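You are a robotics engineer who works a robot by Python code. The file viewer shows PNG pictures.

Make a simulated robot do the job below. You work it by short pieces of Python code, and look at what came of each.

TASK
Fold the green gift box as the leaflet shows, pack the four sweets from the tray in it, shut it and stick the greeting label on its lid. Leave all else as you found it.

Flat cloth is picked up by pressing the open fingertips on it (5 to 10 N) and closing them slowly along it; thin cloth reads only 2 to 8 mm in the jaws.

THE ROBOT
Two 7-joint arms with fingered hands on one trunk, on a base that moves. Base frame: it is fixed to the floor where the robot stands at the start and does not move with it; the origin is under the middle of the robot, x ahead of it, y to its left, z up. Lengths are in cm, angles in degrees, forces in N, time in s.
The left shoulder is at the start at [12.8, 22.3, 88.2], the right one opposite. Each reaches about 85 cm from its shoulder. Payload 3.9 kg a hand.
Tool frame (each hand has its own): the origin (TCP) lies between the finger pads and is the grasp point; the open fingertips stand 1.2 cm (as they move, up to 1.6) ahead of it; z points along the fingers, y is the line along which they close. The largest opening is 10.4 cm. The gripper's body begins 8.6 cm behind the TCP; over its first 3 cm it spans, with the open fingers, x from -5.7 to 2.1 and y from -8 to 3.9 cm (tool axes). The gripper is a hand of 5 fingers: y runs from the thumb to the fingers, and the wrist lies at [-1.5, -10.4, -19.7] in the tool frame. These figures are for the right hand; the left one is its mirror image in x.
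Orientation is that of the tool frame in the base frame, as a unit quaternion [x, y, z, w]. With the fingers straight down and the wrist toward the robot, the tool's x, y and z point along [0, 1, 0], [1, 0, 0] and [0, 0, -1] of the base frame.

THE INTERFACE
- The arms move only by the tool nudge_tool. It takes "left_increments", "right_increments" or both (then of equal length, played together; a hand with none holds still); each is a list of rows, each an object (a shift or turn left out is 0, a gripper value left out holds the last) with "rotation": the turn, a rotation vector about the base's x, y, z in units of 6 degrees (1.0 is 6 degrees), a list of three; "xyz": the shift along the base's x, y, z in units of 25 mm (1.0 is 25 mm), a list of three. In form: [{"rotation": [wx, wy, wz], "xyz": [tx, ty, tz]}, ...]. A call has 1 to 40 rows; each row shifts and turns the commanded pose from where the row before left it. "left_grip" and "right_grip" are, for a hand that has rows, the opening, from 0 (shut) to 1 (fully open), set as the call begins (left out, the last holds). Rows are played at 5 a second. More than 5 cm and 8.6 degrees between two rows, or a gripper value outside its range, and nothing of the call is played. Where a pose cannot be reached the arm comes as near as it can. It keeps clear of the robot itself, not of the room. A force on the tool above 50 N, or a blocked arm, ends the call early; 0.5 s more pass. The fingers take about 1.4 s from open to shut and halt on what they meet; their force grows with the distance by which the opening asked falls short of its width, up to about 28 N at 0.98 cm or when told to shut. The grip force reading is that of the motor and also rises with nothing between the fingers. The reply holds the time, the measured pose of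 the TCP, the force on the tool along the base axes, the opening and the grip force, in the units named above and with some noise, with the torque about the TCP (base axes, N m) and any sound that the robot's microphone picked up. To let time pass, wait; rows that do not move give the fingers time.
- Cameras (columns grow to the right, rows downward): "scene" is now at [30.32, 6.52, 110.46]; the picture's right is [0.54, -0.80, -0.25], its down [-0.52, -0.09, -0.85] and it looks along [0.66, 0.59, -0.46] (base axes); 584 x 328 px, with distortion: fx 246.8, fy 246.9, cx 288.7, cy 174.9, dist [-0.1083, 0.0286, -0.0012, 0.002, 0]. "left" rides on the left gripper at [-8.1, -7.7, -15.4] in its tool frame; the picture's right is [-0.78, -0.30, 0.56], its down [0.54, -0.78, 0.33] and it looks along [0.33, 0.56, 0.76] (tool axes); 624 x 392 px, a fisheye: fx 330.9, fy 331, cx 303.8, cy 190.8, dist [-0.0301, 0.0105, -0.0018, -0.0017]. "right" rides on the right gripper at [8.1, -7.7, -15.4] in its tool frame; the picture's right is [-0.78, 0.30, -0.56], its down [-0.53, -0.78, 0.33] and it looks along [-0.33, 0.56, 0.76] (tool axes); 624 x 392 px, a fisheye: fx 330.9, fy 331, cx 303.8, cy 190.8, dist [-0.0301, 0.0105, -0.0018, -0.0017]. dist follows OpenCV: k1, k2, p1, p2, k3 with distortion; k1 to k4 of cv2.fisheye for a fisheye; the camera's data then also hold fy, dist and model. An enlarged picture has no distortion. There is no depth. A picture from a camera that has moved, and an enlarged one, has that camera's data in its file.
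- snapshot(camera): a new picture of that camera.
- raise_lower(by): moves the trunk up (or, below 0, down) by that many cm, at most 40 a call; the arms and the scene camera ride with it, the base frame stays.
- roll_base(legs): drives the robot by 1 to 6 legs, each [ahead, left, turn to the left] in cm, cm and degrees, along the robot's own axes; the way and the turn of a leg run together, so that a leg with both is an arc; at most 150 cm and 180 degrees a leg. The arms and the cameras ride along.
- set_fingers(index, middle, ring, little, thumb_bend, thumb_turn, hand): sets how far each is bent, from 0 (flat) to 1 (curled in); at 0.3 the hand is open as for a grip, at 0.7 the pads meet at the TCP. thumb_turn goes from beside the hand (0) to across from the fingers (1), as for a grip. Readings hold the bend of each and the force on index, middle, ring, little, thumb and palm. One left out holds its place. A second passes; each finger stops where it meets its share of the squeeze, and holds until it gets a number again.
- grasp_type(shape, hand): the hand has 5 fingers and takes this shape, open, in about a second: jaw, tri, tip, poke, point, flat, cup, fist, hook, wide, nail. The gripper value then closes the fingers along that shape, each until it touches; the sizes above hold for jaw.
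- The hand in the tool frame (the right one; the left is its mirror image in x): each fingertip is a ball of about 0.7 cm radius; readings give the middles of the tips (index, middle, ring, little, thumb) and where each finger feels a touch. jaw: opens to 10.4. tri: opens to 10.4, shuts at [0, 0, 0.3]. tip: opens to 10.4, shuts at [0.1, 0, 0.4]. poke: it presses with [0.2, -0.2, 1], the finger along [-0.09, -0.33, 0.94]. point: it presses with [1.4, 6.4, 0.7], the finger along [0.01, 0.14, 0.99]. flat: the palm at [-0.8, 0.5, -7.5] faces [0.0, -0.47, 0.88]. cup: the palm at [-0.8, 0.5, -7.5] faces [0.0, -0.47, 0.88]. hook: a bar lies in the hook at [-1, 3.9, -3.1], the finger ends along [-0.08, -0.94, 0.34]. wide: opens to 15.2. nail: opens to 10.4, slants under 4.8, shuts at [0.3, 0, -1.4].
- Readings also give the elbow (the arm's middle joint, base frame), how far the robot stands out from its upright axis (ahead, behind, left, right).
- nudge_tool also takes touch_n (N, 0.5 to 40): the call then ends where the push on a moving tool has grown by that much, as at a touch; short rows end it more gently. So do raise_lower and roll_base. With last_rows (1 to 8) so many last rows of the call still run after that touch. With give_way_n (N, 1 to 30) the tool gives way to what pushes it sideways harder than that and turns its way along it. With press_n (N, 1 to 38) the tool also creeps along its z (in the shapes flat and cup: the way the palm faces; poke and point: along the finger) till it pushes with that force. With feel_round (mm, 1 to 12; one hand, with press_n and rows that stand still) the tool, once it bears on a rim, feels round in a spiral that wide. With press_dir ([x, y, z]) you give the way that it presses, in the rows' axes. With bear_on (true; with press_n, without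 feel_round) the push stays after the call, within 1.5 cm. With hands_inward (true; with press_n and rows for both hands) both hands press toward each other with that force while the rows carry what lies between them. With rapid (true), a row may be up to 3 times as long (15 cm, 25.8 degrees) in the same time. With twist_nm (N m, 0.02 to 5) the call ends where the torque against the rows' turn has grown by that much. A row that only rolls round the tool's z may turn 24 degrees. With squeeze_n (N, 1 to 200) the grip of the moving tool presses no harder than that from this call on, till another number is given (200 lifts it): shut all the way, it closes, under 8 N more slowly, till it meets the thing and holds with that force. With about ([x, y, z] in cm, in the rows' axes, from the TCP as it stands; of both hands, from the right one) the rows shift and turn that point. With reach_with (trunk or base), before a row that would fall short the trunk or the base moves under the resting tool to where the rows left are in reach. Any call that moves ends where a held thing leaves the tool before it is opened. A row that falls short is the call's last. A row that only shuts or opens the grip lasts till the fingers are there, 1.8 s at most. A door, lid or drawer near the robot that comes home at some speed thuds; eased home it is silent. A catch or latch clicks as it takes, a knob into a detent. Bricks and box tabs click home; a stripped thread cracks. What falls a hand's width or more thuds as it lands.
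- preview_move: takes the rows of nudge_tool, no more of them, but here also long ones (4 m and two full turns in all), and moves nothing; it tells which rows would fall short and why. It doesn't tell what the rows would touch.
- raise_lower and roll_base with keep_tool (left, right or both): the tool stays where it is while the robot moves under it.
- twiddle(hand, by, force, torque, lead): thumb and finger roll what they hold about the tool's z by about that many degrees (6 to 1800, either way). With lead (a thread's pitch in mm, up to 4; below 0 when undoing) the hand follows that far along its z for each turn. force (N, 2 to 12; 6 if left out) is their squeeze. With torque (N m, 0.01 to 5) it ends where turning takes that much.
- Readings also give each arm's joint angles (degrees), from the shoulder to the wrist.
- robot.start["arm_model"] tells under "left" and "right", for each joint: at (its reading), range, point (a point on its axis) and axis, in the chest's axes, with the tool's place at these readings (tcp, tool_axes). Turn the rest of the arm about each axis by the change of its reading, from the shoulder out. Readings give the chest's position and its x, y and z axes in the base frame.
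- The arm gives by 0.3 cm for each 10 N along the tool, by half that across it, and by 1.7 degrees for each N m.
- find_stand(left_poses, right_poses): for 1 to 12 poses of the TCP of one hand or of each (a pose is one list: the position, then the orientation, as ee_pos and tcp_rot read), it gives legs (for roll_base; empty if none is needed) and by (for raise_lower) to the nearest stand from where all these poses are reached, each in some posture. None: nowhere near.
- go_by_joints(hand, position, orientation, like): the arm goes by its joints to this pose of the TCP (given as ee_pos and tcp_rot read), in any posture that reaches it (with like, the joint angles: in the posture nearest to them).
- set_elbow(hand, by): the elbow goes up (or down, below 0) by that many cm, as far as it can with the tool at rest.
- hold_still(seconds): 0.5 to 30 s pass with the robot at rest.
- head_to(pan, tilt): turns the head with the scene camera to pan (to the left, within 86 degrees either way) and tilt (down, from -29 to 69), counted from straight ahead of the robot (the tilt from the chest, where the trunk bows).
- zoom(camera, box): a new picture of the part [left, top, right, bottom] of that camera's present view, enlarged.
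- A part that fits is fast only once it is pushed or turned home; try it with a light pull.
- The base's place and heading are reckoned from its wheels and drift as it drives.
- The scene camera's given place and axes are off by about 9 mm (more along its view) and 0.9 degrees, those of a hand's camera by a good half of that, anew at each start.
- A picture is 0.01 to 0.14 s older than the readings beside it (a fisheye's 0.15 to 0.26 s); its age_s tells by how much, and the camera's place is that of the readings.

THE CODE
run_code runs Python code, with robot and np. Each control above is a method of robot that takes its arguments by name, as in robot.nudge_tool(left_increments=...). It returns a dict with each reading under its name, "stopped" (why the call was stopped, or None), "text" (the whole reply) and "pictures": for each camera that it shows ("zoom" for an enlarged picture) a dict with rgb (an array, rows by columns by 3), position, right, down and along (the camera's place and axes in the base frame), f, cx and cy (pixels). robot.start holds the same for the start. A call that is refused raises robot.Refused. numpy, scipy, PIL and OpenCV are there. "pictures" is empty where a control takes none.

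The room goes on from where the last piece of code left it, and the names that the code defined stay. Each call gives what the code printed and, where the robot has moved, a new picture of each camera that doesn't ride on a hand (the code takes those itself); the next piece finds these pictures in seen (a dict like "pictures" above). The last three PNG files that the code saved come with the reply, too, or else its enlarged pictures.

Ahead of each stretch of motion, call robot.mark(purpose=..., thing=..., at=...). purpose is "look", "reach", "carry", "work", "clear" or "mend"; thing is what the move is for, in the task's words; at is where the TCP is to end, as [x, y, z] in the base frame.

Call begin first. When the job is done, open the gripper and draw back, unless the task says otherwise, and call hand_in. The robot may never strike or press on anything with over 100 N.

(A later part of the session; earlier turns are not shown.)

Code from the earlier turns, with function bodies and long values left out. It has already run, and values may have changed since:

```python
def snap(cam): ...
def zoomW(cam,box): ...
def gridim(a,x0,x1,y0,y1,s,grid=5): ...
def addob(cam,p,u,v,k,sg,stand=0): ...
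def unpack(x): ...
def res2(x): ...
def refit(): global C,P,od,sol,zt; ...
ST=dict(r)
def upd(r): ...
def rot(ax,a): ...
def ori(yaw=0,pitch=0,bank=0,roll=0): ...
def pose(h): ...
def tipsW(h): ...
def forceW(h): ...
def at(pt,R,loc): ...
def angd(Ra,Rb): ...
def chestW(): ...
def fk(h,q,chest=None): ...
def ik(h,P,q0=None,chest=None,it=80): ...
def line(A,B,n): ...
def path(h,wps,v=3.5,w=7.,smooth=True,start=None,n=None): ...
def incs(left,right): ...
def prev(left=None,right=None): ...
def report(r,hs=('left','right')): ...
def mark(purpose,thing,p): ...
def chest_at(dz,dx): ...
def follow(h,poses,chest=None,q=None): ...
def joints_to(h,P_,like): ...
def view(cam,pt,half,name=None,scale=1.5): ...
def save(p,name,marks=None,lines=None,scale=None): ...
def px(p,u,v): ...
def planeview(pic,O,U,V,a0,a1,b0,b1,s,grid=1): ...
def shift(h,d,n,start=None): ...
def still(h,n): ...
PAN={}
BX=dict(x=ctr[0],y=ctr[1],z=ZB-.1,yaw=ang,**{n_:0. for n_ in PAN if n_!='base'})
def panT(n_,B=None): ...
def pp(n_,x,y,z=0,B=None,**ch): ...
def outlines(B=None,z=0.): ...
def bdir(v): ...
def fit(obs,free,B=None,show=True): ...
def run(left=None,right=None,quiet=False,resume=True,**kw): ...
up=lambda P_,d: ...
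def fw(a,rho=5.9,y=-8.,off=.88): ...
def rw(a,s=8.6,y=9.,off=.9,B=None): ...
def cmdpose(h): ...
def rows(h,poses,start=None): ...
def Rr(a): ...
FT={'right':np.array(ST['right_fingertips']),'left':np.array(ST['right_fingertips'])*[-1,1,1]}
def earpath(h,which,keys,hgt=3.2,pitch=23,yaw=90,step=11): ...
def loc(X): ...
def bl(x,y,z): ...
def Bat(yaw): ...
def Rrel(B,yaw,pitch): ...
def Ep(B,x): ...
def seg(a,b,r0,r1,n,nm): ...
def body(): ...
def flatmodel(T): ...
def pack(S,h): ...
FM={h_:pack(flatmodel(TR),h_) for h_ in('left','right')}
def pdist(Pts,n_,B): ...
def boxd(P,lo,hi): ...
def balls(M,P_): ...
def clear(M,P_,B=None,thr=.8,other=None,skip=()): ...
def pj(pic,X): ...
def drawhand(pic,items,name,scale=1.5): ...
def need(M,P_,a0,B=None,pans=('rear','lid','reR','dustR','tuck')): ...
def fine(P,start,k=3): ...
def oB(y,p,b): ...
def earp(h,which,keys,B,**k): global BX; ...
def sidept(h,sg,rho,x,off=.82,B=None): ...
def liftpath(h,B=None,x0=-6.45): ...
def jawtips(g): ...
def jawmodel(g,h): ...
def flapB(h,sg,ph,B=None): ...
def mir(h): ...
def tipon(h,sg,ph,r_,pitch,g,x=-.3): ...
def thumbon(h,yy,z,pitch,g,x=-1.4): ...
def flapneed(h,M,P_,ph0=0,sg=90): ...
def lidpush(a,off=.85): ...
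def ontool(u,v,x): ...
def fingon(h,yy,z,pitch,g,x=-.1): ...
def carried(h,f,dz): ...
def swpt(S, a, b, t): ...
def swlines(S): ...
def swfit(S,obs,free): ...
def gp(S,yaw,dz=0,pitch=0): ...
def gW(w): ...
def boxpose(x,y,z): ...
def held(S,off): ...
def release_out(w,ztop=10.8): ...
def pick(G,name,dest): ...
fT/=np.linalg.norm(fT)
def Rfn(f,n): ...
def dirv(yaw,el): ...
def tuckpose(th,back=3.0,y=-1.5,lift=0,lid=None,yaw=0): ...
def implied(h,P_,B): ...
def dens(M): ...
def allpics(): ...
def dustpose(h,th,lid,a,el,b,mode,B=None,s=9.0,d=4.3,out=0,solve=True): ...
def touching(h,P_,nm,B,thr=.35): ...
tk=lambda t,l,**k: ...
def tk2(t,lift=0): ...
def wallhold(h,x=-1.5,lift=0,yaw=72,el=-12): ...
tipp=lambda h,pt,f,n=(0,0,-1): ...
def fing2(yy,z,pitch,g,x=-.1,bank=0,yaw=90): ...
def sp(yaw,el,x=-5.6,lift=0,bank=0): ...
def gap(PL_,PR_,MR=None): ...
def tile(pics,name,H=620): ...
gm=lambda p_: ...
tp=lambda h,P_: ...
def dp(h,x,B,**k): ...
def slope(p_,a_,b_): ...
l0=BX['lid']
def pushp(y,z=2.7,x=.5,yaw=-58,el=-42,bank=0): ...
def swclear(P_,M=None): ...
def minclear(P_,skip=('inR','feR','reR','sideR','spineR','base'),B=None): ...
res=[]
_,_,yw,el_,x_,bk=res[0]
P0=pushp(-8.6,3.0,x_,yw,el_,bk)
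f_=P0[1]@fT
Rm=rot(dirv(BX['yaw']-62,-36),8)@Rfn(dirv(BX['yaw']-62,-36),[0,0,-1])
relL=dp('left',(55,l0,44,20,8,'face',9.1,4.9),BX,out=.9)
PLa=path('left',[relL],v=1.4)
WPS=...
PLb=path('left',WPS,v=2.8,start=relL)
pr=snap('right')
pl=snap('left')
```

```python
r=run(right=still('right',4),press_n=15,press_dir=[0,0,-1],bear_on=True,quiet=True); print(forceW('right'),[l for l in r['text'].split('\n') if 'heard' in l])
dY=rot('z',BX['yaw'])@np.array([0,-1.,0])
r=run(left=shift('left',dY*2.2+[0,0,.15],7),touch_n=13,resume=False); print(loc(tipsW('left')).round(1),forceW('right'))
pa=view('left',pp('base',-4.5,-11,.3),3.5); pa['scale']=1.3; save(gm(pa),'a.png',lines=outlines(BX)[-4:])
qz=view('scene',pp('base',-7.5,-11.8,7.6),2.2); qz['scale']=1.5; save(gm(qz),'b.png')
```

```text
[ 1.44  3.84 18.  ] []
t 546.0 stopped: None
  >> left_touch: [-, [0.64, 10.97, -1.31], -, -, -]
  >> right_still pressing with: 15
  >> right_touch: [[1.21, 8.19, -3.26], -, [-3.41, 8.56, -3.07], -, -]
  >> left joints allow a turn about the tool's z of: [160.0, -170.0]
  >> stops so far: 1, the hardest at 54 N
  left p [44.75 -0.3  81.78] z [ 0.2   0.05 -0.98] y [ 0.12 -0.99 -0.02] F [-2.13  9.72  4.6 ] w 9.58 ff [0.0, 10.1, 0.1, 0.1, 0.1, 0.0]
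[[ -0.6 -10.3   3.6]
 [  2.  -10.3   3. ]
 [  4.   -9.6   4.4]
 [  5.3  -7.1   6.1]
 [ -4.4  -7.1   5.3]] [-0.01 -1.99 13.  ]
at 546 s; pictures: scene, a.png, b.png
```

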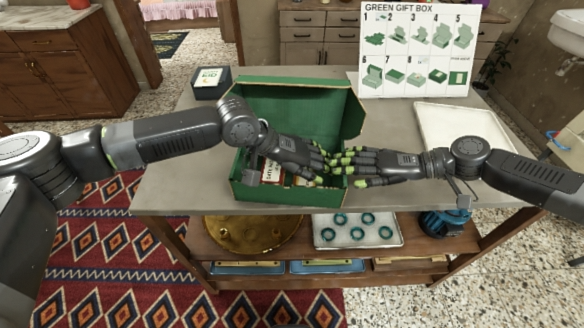

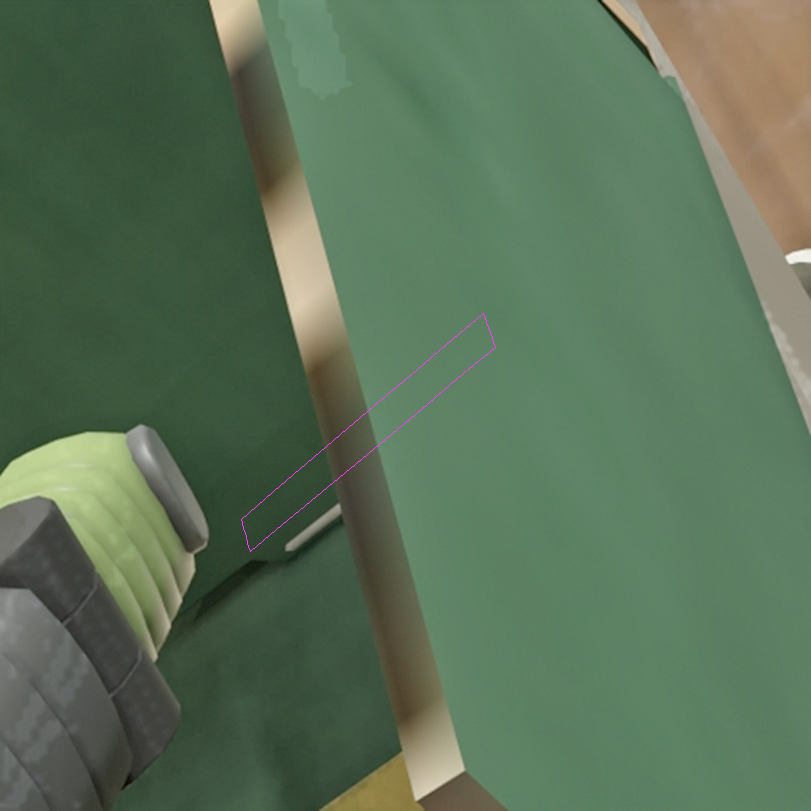

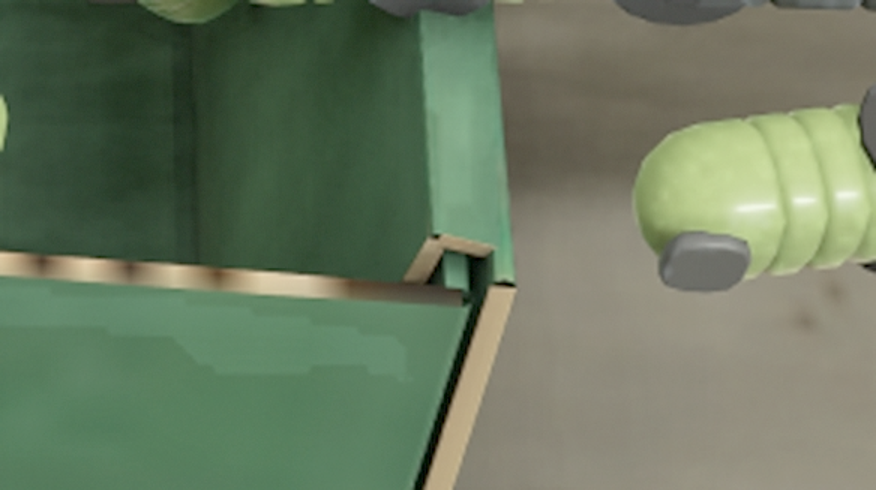

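```python
r=run(right=still('right',6),press_n=8,press_dir=[0,0,-1],bear_on=True); print(loc(tipsW('left')).round(1),forceW('left'),ST['left_finger forces'])
pa=view('left',pp('base',-3.5,-11,.3),3.5); pa['scale']=1.3; save(gm(pa),'a.png',lines=outlines(BX)[-4:])
qz=view('scene',pp('base',-7.5,-11.8,7.6),2.2); qz['scale']=1.5; save(gm(qz),'b.png')
```

```text
t 547.8 stopped: None
  >> left_mean force: [-7.83, -2.69, 0.08]
  >> left_touch: [-, [0.65, 11.43, -1.87], -, -, -]
  >> right_mean force: [3.29, 0.49, 11.38]
  >> right_still pressing with: 8
  >> right_touch: [[1.2, 7.98, -2.8], -, [-3.24, 8.08, -2.71], -, -]
  >> right joints allow a turn about the tool's z of: [40.0, -140.0]
  >> stops so far: 1, the hardest at 54 N
  right p [ 40.67 -17.72  82.17] z [ 0.09  0.46 -0.88] y [0.16 0.87 0.47] F [-0.48 -2.47 14.  ] w 0.01 ff [4.5, 0.1, 10.3, 0.0, 0.1, 0.0]
[[ -0.4 -10.3   3. ]
 [  2.  -10.8   2.9]
 [  4.1  -9.6   3.8]
 [  5.4  -7.1   5.5]
 [ -4.3  -7.2   4.7]] [ 0.82  5.51 -0.9 ] [0.0, 6.0, 0.1, 0.1, 0.1, 0.1]
at 548 s; pictures: scene, a.png, b.png
```

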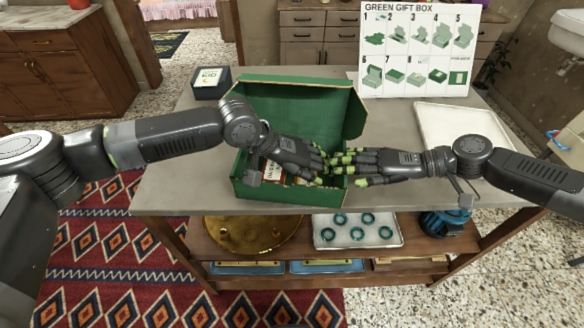

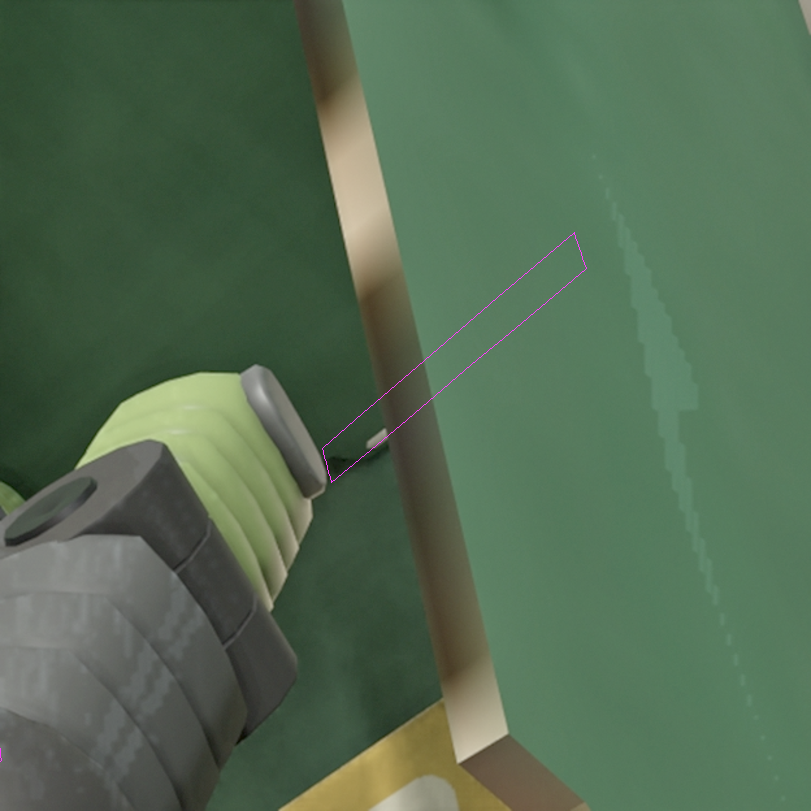

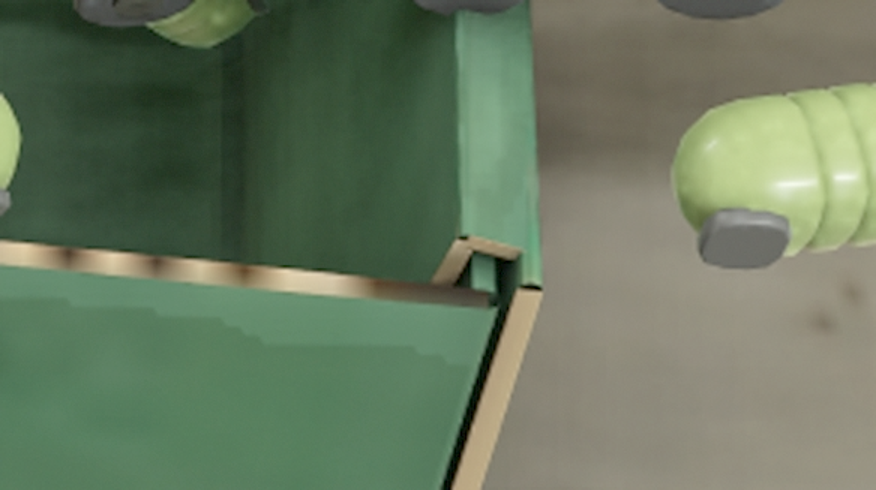

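```python
pA=view('scene',pp('base',0,0,12),27); save(pA,'a.png',lines=outlines(BX),scale=2)
pr=snap('right'); save(pr,'b.png',lines=outlines(BX),scale=2); print(ST['right_bend'],ST['left_bend'],loc(tipsW('right')).round(1))
```

```text
[0.0, 0.01, 0.0, 0.02, 0.32, 0.0] [0.0, 0.01, 0.0, 0.0, 0.7, 0.0] [[ -4.  -10.7   8.4]
 [ -1.6 -10.    8.6]
 [  0.4 -11.1   8.5]
 [  2.4 -13.8   8.3]
 [ -7.3 -14.8   8.6]]
at 548 s; pictures: a.png, b.png
```

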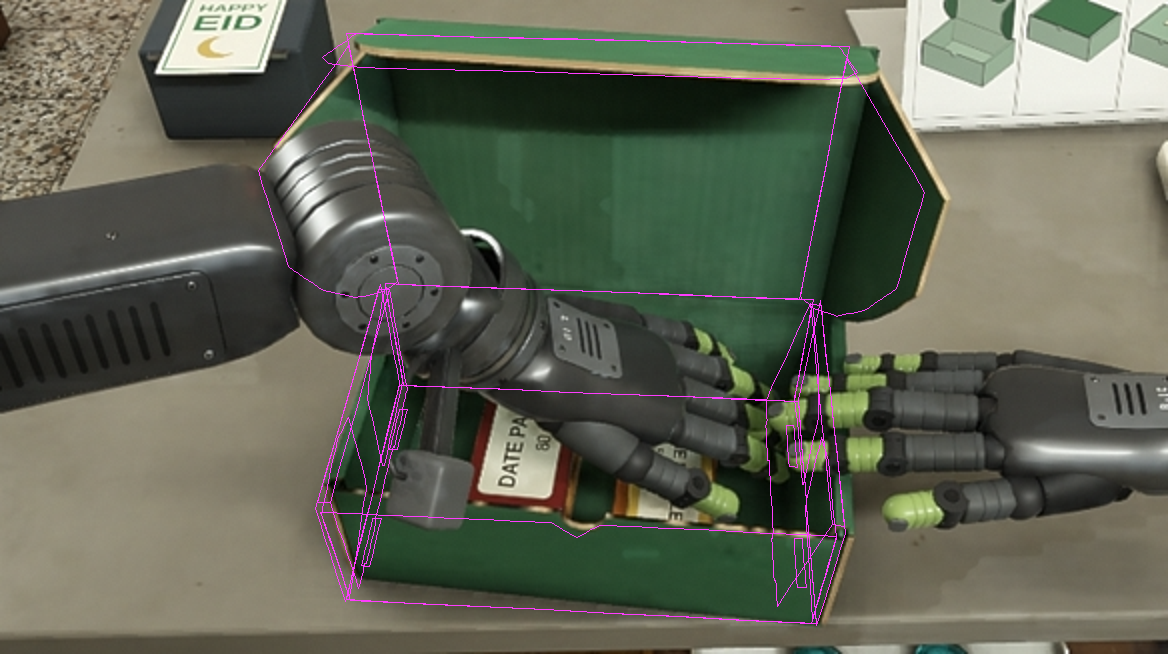

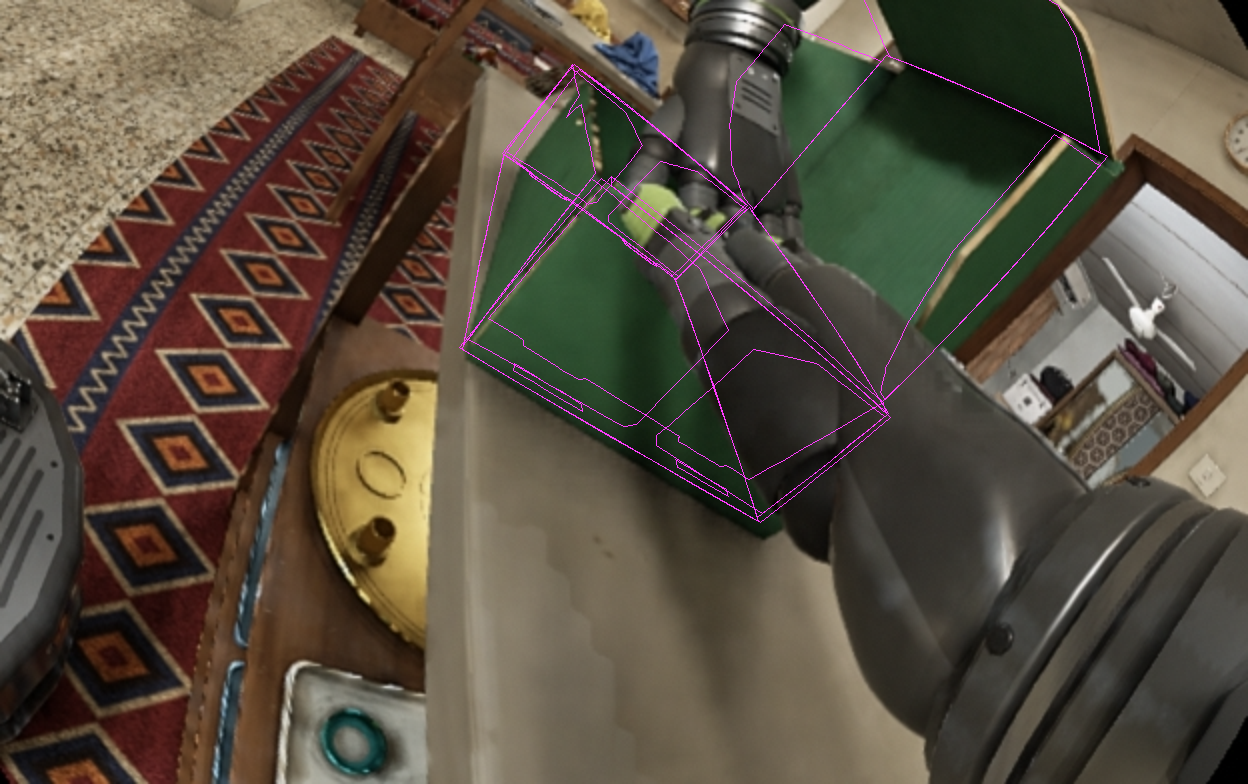

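```python
obs=[(px(pA,360,580),'base',-7.87,12.15),(px(pA,821,623),'base',-7.87,-12.15),(px(pA,332,486),'sideL',-8,19.95),(px(pA,851,539),'sideR',-8,-19.95),(px(pA,583,526),'front',-14.5,0),(px(pA,946,200),'dustR',27.9,-17.95),(px(pA,378,22),'lid',30.9,11.15),(px(pA,877,50),'lid',30.9,-11.15),(px(pr,466,352),'sideR',-8,-12.15),(px(pr,765,538),'sideR',8,-12.15),(px(pr,1120,170),'lid',30.9,-11.15),(px(pr,1063,139),'dustR',27.9,-17.95)]
fit(obs,['x','y','yaw','rear','lid','dustR']); print(loc(tipsW('left'))[1])
dY=rot('z',BX['yaw'])@np.array([0,-1.,0]); xl=loc(tipsW('left'))[1][0]
def backp(y,z=3.0,el=-20): return at(pp('base',xl,y,z),Rfn(dirv(BX['yaw']+88,el),[0,0,-1]),FT['right'][1])
c=pose('right'); Bk=backp(-13.2)
PR=path('right',[up(c,dY*.8+[0,0,2.0]),up(c,dY*4.6+[1,0,1.2]),backp(-14.6,4.0),Bk],v=2.0)
for k,b_ in enumerate(PR): print(k,loc([tp('right',b_)])[0].round(1),clear(FM['right'],b_,BX,.8))
cl=pose('left'); PL=line(cl,up(cl,-dY*.6),2)
r=prev(left=PL,right=PR)
```

```text
{'x': 46.14, 'y': -0.71, 'yaw': -7.53, 'rear': 86.34, 'lid': 8.71, 'dustR': 61.38} res [0.14 0.09 0.14 0.23 0.05 0.09 0.03 0.05 0.25 0.17 0.26 0.09]
[ 1.92 -9.92  2.95]
0 [-1.8 -9.5 10.1] ['dustR/little 0.6+']
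1 [ -1.7 -10.2  10.6] ['dustR/little 0.3+']
2 [ -1.4 -11.7  10.4] []
3 [ -0.9 -13.4   9.9] []
4 [ -0.1 -14.2   8.6] []
5 [  1.  -14.6   6.6] []
6 [  1.7 -14.8   4.8] []
7 [  2.  -14.5   3.7] []
8 [  1.9 -13.3   3. ] ['reR/middle 0.5-', 'sideR/middle 0.2-']
PREVIEW every row is in reach
left fingertips at the last pose, as now bent (base frame): [[100.9, 8.7, 83.3], [100.8, 11.3, 83.4], [99.3, 12.9, 84.1], [96.5, 13.7, 85.8], [98.7, 4.3, 85.1]]
right fingertips at the last pose, as now bent (base frame): [[105.4, 9.8, 82.0], [104.0, 11.9, 81.8], [104.6, 14.2, 81.7], [106.8, 16.8, 82.2], [110.1, 7.6, 83.2]]
at 548 s; pictures: scene
```

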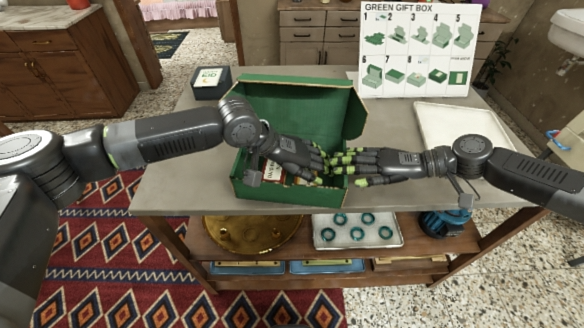

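```python
PR=path('right',[up(c,dY*1.0+[-.5,0,1.6]),up(c,dY*4.6+[.4,0,1.1]),backp(-14.6,4.0),Bk],v=2.0)
mark('mend','right inner wall of the gift box',Bk[0])
USECMD=True
r=run(left=PL,right=PR,resume=True)
USECMD=False
print(loc(tipsW('left'))[1],loc(tipsW('right'))[1])
pA=view('scene',pp('base',0,-6,5),15); save(gm(dict(pA,scale=2)),'a.png',lines=outlines(BX)); pA['scale']=2
qz=view('scene',pp('base',-7.5,-11.8,7.6),2.2); qz['scale']=1.5; save(gm(qz),'b.png')
pa=view('left',pp('base',-3.5,-11,.3),3.5); pa['scale']=1.3; save(gm(pa),'c.png',lines=outlines(BX)[-4:])
```

```text
t 551.0 stopped: None
  >> left_touch: [-, [0.73, 11.49, -1.78], -, -, -]
  >> right_touch: [-, [-0.54, 11.32, -1.78], -, -, -]
  >> left joints allow a turn about the tool's z of: [160.0, -170.0]
  >> right joints allow a turn about the tool's z of: [40.0, -120.0]
  >> stops so far: 1, the hardest at 54 N
  left p [44.86  0.06 81.51] z [ 0.2   0.06 -0.98] y [ 0.12 -0.99 -0.04] F [-0.38  0.12 -0.2 ] w 9.58 ff [0.0, 0.3, 0.1, 0.0, 0.0, 0.0]
  right p [ 43.47 -23.25  77.75] z [ 0.04  0.29 -0.96] y [0.16 0.94 0.29] F [ 0.08 -1.07  0.2 ] w 0.01 ff [0.1, 1.0, 0.1, 0.0, 0.0, 0.1]
[ 1.93 -9.62  2.96] [  1.76 -13.12   2.19]
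at 551 s; pictures: scene, a.png, b.png, c.png
```

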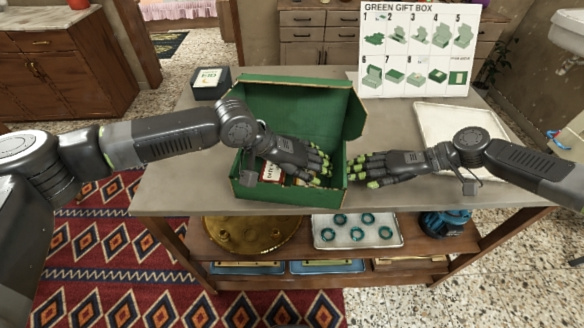

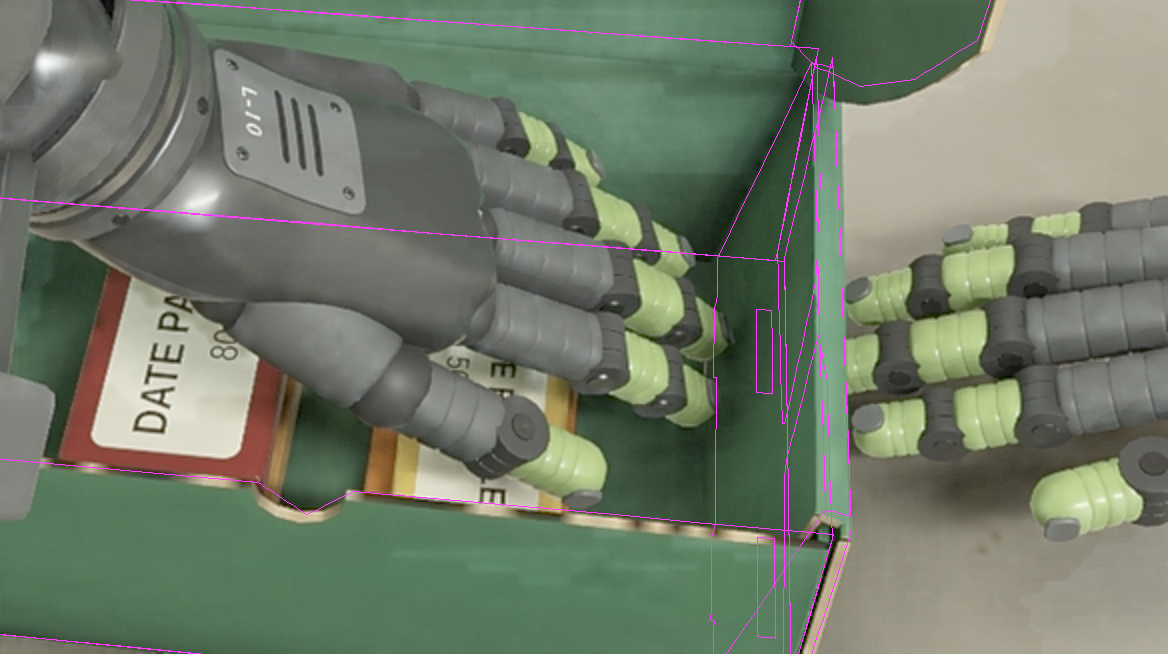

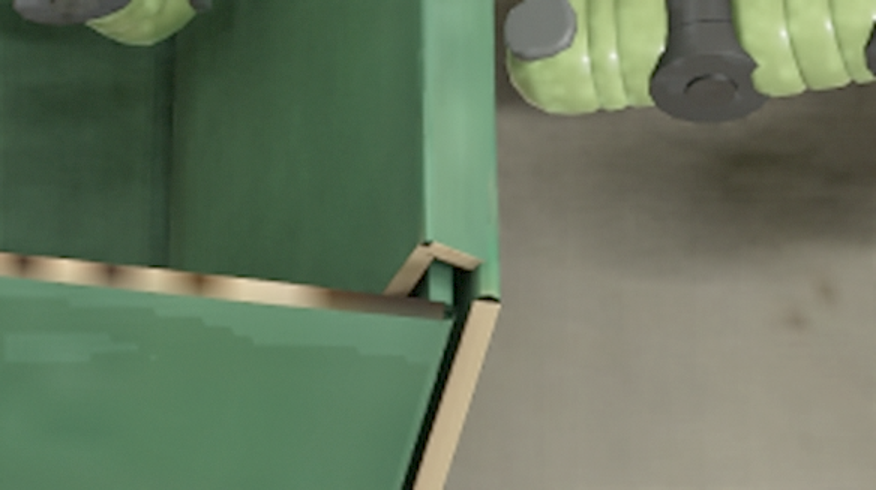

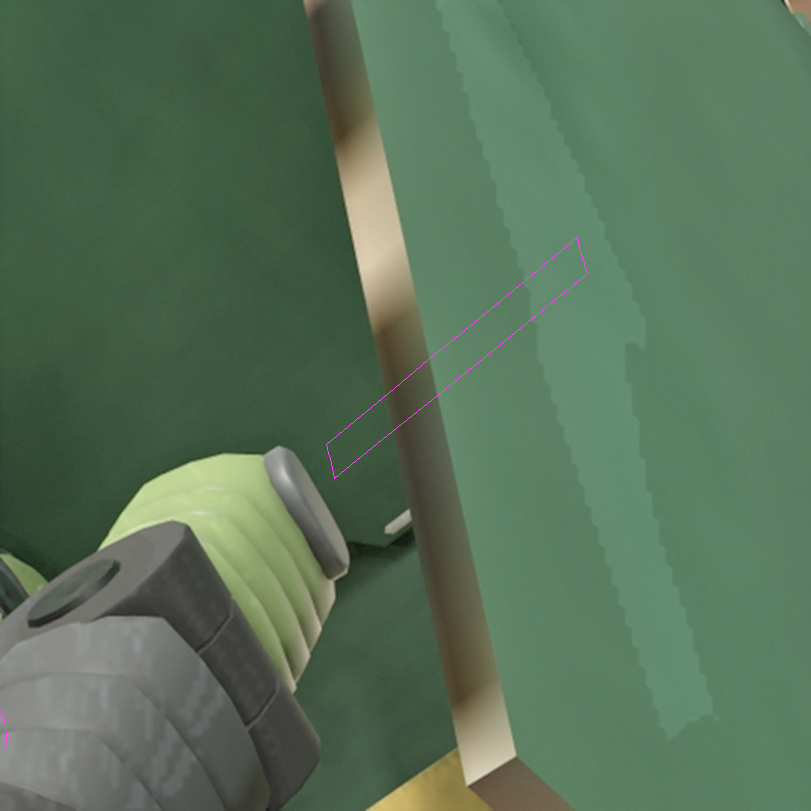

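```python
r=run(left=shift('left',dY*1.5+[0,0,-.3],5)+shift('left',dY*1.5+[0,0,-.3],1),touch_n=7,resume=False); print(loc(tipsW('left'))[1],loc(tipsW('right'))[1],forceW('right'))
qz=view('scene',pp('base',-7.5,-11.8,7.6),2.2); qz['scale']=1.5; save(gm(qz),'b.png')
pa=view('left',pp('base',-3.5,-11,.3),3.5); pa['scale']=1.3; save(gm(pa),'c.png',lines=outlines(BX)[-4:])
qq=view('scene',pp('base',2,-11.5,.3),5); qq['scale']=2; save(gm(qq),'a.png')
```

```text
t 552.7 stopped: None
  >> left_touch: [-, [0.85, 11.11, -1.41], -, -, -]
  >> right_touch: [-, [-0.62, 11.2, -1.73], -, -, -]
  >> left joints allow a turn about the tool's z of: [160.0, -170.0]
  >> stops so far: 1, the hardest at 54 N
  left p [44.65 -1.18 81.24] z [ 0.2   0.06 -0.98] y [ 0.13 -0.99 -0.04] F [0.73 5.23 1.7 ] w 9.58 ff [0.1, 5.2, 0.1, 0.0, 0.1, 0.0]
[  2.06 -10.5    2.51] [  1.75 -13.43   2.07] [-0.67 -2.73 -0.3 ]
at 553 s; pictures: scene, b.png, c.png, a.png
```

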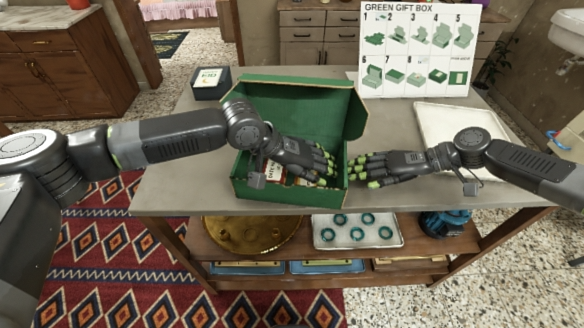

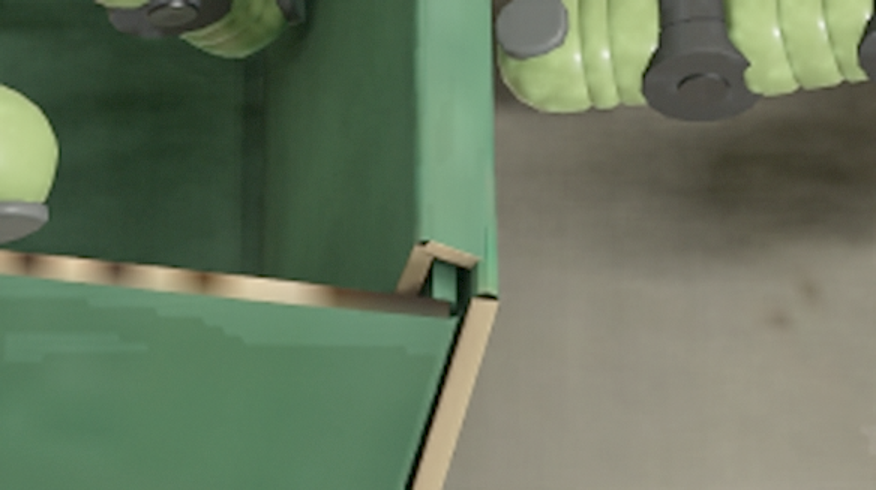

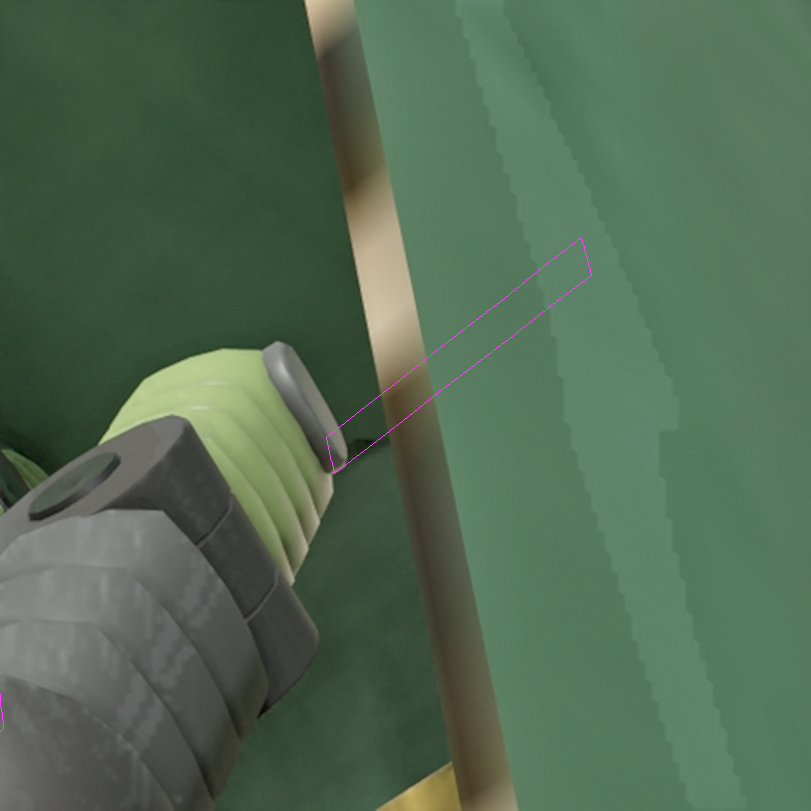

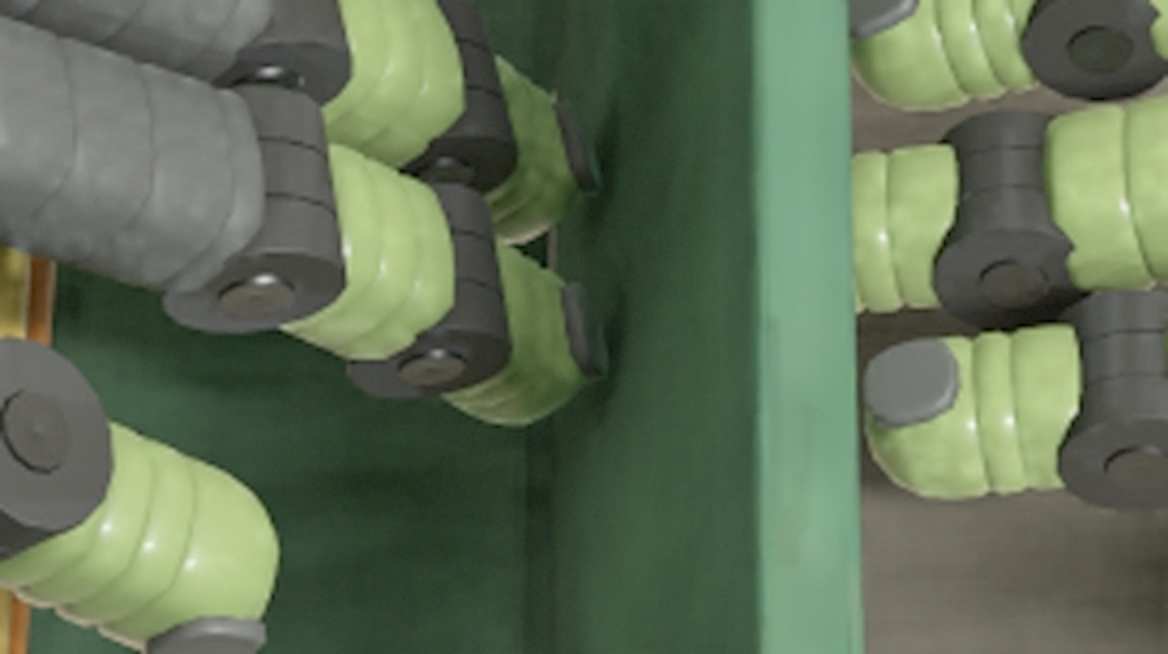

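```python
r=run(left=shift('left',dY*1.3+[0,0,.1],6),right=shift('right',-dY*.5+[0,0,.1],6),touch_n=10,resume=False); print(loc(tipsW('left'))[:2],loc(tipsW('right'))[1],forceW('right'))
qz=view('scene',pp('base',-7.5,-11.8,7.6),2.2); qz['scale']=1.5; save(gm(qz),'b.png')
pa=view('left',pp('base',-3.5,-11,.3),3.5); pa['scale']=1.3; save(gm(pa),'c.png',lines=outlines(BX)[-4:])
qq=view('scene',pp('base',2,-11.5,.3),5); qq['scale']=2; save(gm(qq),'a.png')
```

```text
t 554.1 stopped: stopped in row 5 (right hand): the force on the tool changed by as much as was asked; the commanded pose now lies on the row's line, as far along as the tool got
  >> left_touch: [-, [0.62, 11.4, -1.97], -, -, -]
  >> right_touch: [-, [-0.67, 11.69, -2.63], -, -, -]
  >> left joints allow a turn about the tool's z of: [160.0, -170.0]
  >> right joints allow a turn about the tool's z of: [40.0, -120.0]
  >> stops so far: 1, the hardest at 54 N
  >> stopped in row 5 (right hand): the force on the tool changed by as much as was asked; the commanded pose now lies on the row's line, as far along as the tool got
  left p [44.72 -1.24 81.03] z [ 0.2   0.06 -0.98] y [ 0.13 -0.99 -0.03] F [1.17 5.93 0.3 ] w 9.58 ff [0.0, 6.0, 0.0, 0.1, 0.1, 0.0]
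  right p [ 43.47 -23.67  77.45] z [ 0.04  0.29 -0.96] y [0.17 0.94 0.29] F [-0.83 -5.2  -2.  ] w 0.01 ff [0.1, 5.3, 0.0, 0.1, 0.0, 0.1]
[[ -0.3  -10.41   2.72]
 [  2.09 -10.92   2.57]] [  1.97 -13.5    3.19] [-0.83 -5.2  -2.  ]
at 554 s; pictures: scene, b.png, c.png, a.png
```

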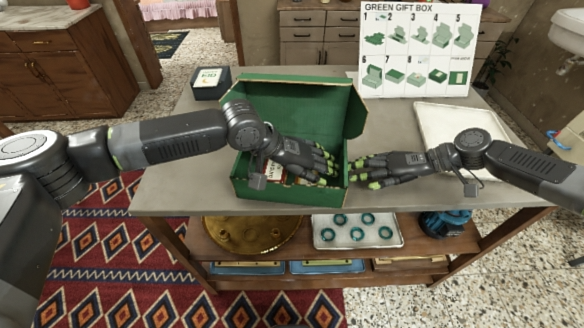

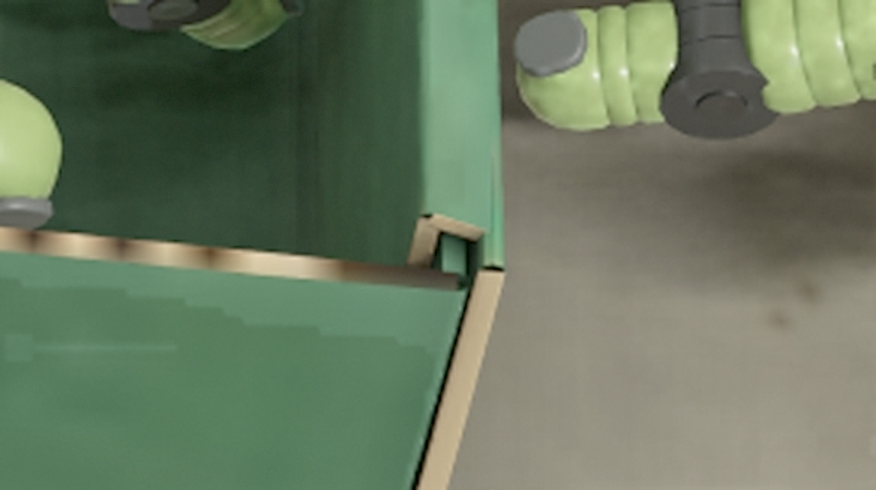

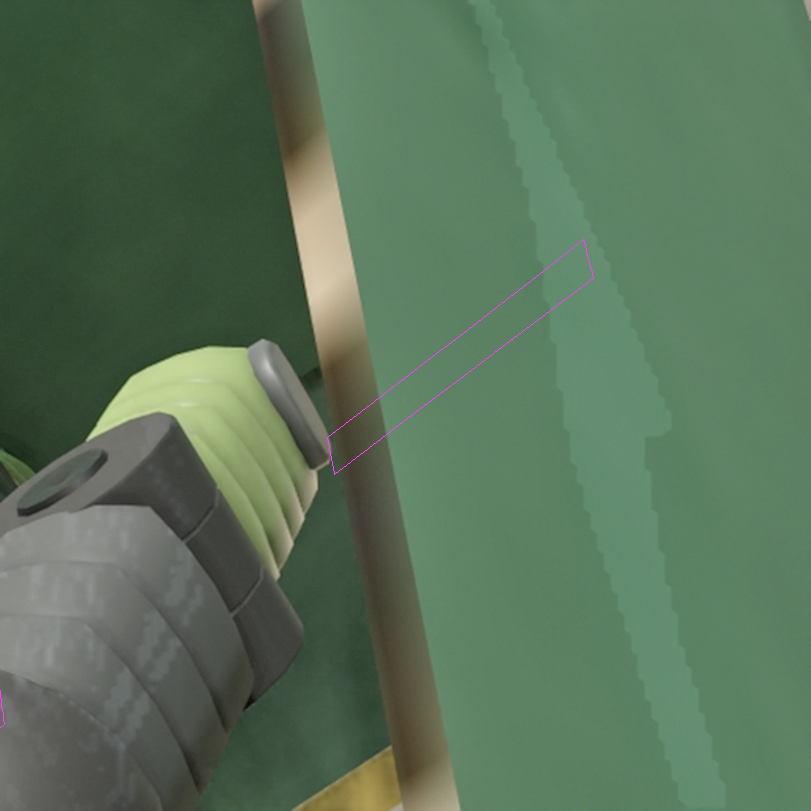

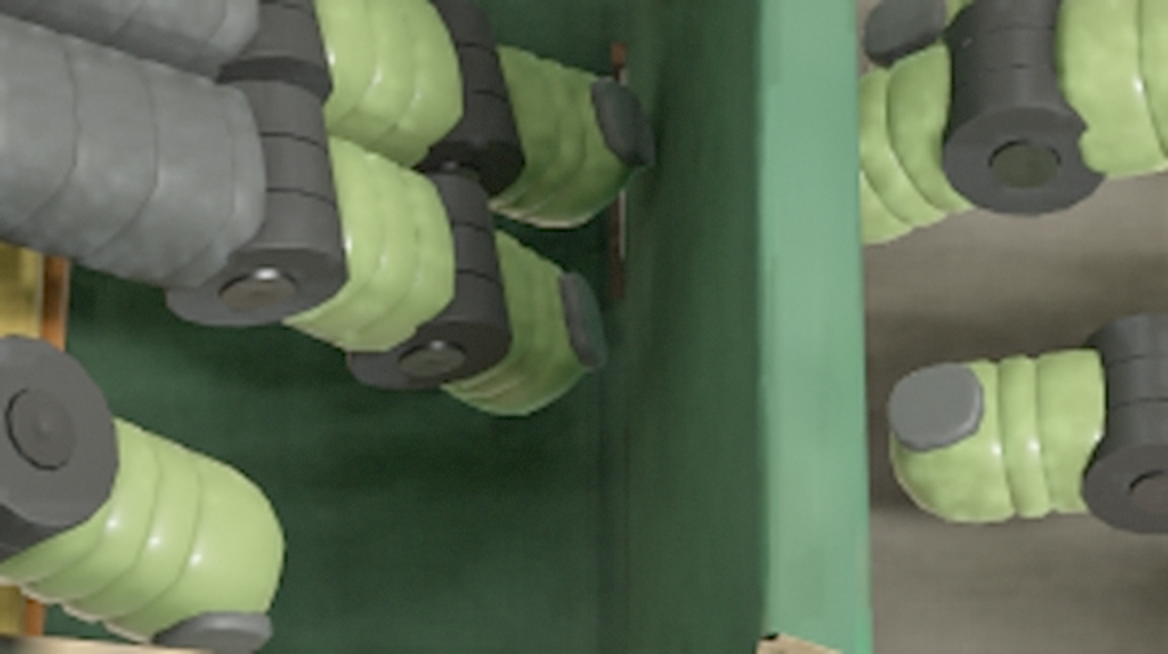

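```python
B_=dict(BX); BX['y']-=.45
c=pose('right'); t=wallhold('right',x=-2.2,lift=.55,yaw=88,el=-14); t=up(t,-dY*.1)
PR=path('right',[up(c,dY*1.3+[0,0,.2]),up(t,dY*4.3+[1.5,0,-1.2]),up(t,dY*2.0+[0,0,.9]),up(t,[0,0,.5]),t],v=1.9)
for k,b_ in enumerate(PR):
    cc=clear(FM['right'],b_,BX,.6); 
    if cc: print(k,loc([tp('right',b_)])[0].round(1),cc,gap(pose('left'),b_,FM['right'])[0])
mark('mend','right inner wall of the gift box',t[0])
r=run(right=PR,resume=True); print(loc(tipsW('left'))[1],loc(tipsW('right'))[:3],forceW('left'),ST['left_finger forces'])
qq=view('scene',pp('base',2,-11.5,.3),6); qq['scale']=2; save(gm(qq),'a.png',lines=outlines(BX)[-4:])
qz=view('scene',pp('base',-7.5,-11.8,7.6),2.2); qz['scale']=1.5; save(gm(qz),'b.png',lines=outlines(BX))
```

```text
3 [ -0.6 -13.7   7.4] ['sideR/middle 0.6-'] 4.5
4 [ -1.5 -12.8   8.9] ['sideR/middle 0.3-', 'spineR/middle 0.3-', 'inR/middle 0.5+'] 4.9
7 [-2.1 -9.6  8.7] ['sideR/ringf 0.5+', 'spineR/ringf 0.2-', 'inR/ringf 0.2-'] 2.6
t 556.4 stopped: None
  >> right joints allow a turn about the tool's z of: [30.0, -140.0]
  >> stops so far: 1, the hardest at 54 N
  right p [ 40.13 -18.78  83.02] z [ 0.07  0.41 -0.91] y [0.15 0.9  0.41] F [-0.44 -0.38 -0.8 ] w 0.01 ff [0.0, 0.1, 0.0, 0.1, 0.0, 0.0]
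[  1.73 -10.96   2.78] [[ -4.59 -10.7    8.73]
 [ -2.29  -9.41   9.12]
 [ -0.19 -10.51   9.02]] [-0.32 -0.    0.  ] [0.1, 0.0, 0.0, 0.1, 0.0, 0.0]
at 556 s; pictures: scene, a.png, b.png
```

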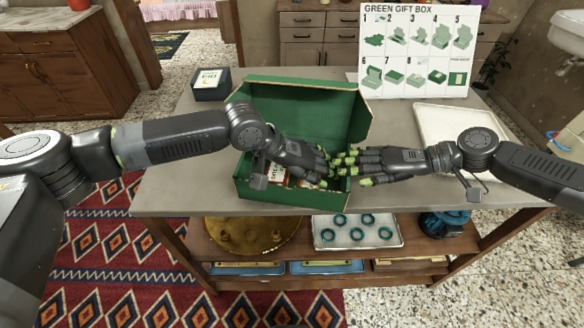

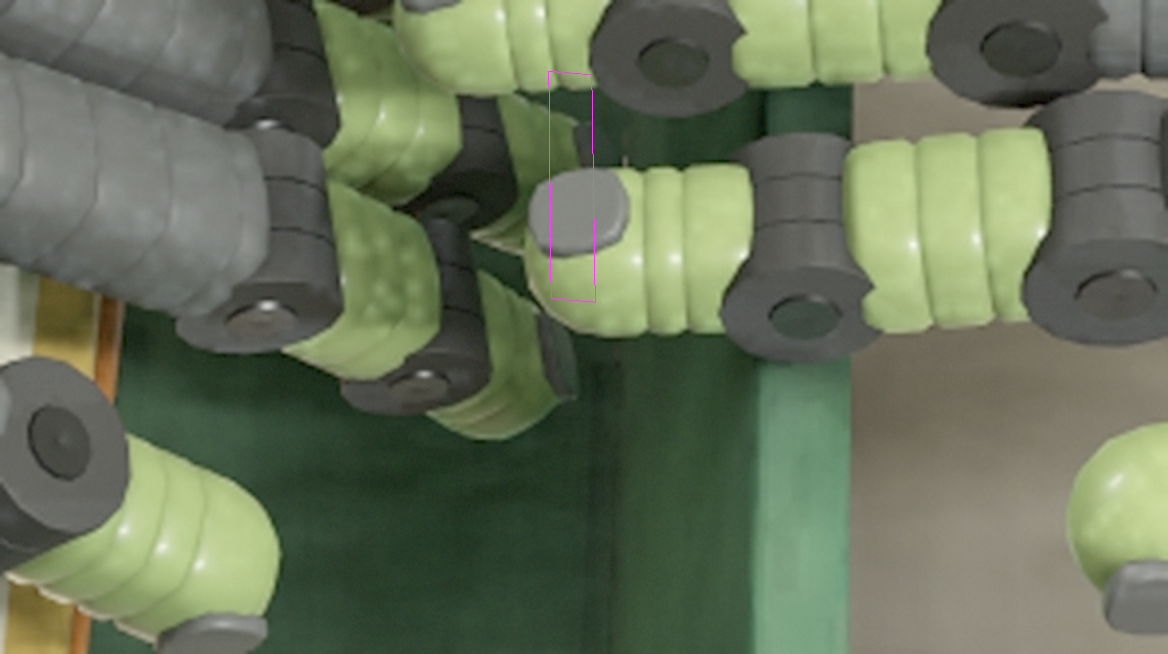

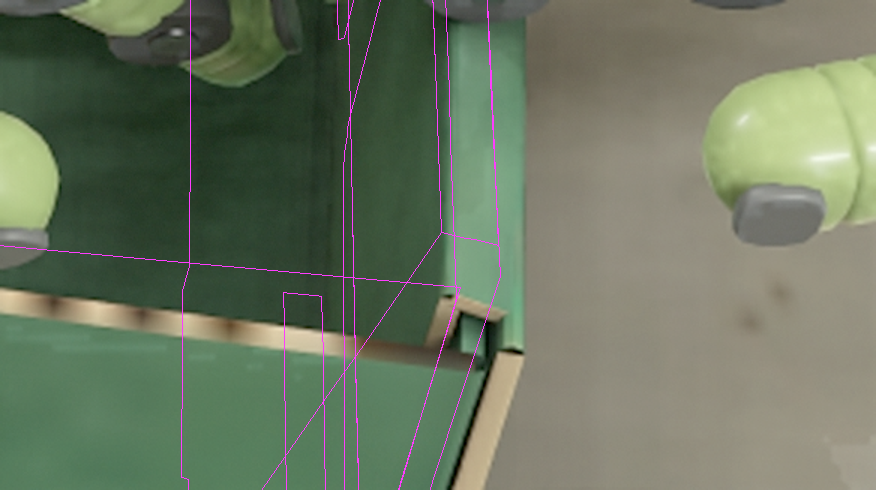

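```python
BX.update(x=BX['x']-.65,y=BX['y']-.3,spineR=75,inR=106)
c=pose('right'); t=up(c,[-.55,-.4,-.5])
r=run(right=line(c,t,2)+[t]*15,press_n=31,press_dir=[0,0,-1],resume=False); print(loc(tipsW('right'))[:4].round(1),forceW('left'))
qq=view('scene',pp('base',2,-11.5,.3),6); qq['scale']=2; save(gm(qq),'a.png')
qz=view('scene',pp('base',-7.5,-11.8,7.6),2.2); qz['scale']=1.5; save(gm(qz),'b.png')
pa=view('left',pp('base',4,-11,.3),5); 
if pa: pa['scale']=1.3; save(gm(pa),'c.png',lines=outlines(BX)[-4:])
```

```text
t 560.4 stopped: None
  >> left_mean force: [0.1, 0.01, 0.1]
  >> right_mean force: [-1.05, -0.59, 26.75]
  >> right_touch: [[1.29, 8.32, -3.28], [-1.0, 8.44, -3.12], [-3.3, 8.45, -3.02], [-5.54, 7.75, -3.19], -]
  >> right joints allow a turn about the tool's z of: [30.0, -140.0]
  >> heard: click, click
  >> stops so far: 1, the hardest at 54 N
  right p [ 39.99 -18.62  81.2 ] z [ 0.1   0.47 -0.88] y [0.14 0.86 0.48] F [ 0.1   1.96 34.4 ] w 0.01 ff [14.6, 9.9, 10.7, 5.8, 0.1, 0.0]
[[ -4.2 -10.4   7.8]
 [ -1.9  -9.4   7.6]
 [  0.3 -10.5   7.8]
 [  2.3 -13.1   7.7]] [ 0.19 -0.38 -0.1 ]
at 560 s; pictures: scene, a.png, b.png, c.png
```

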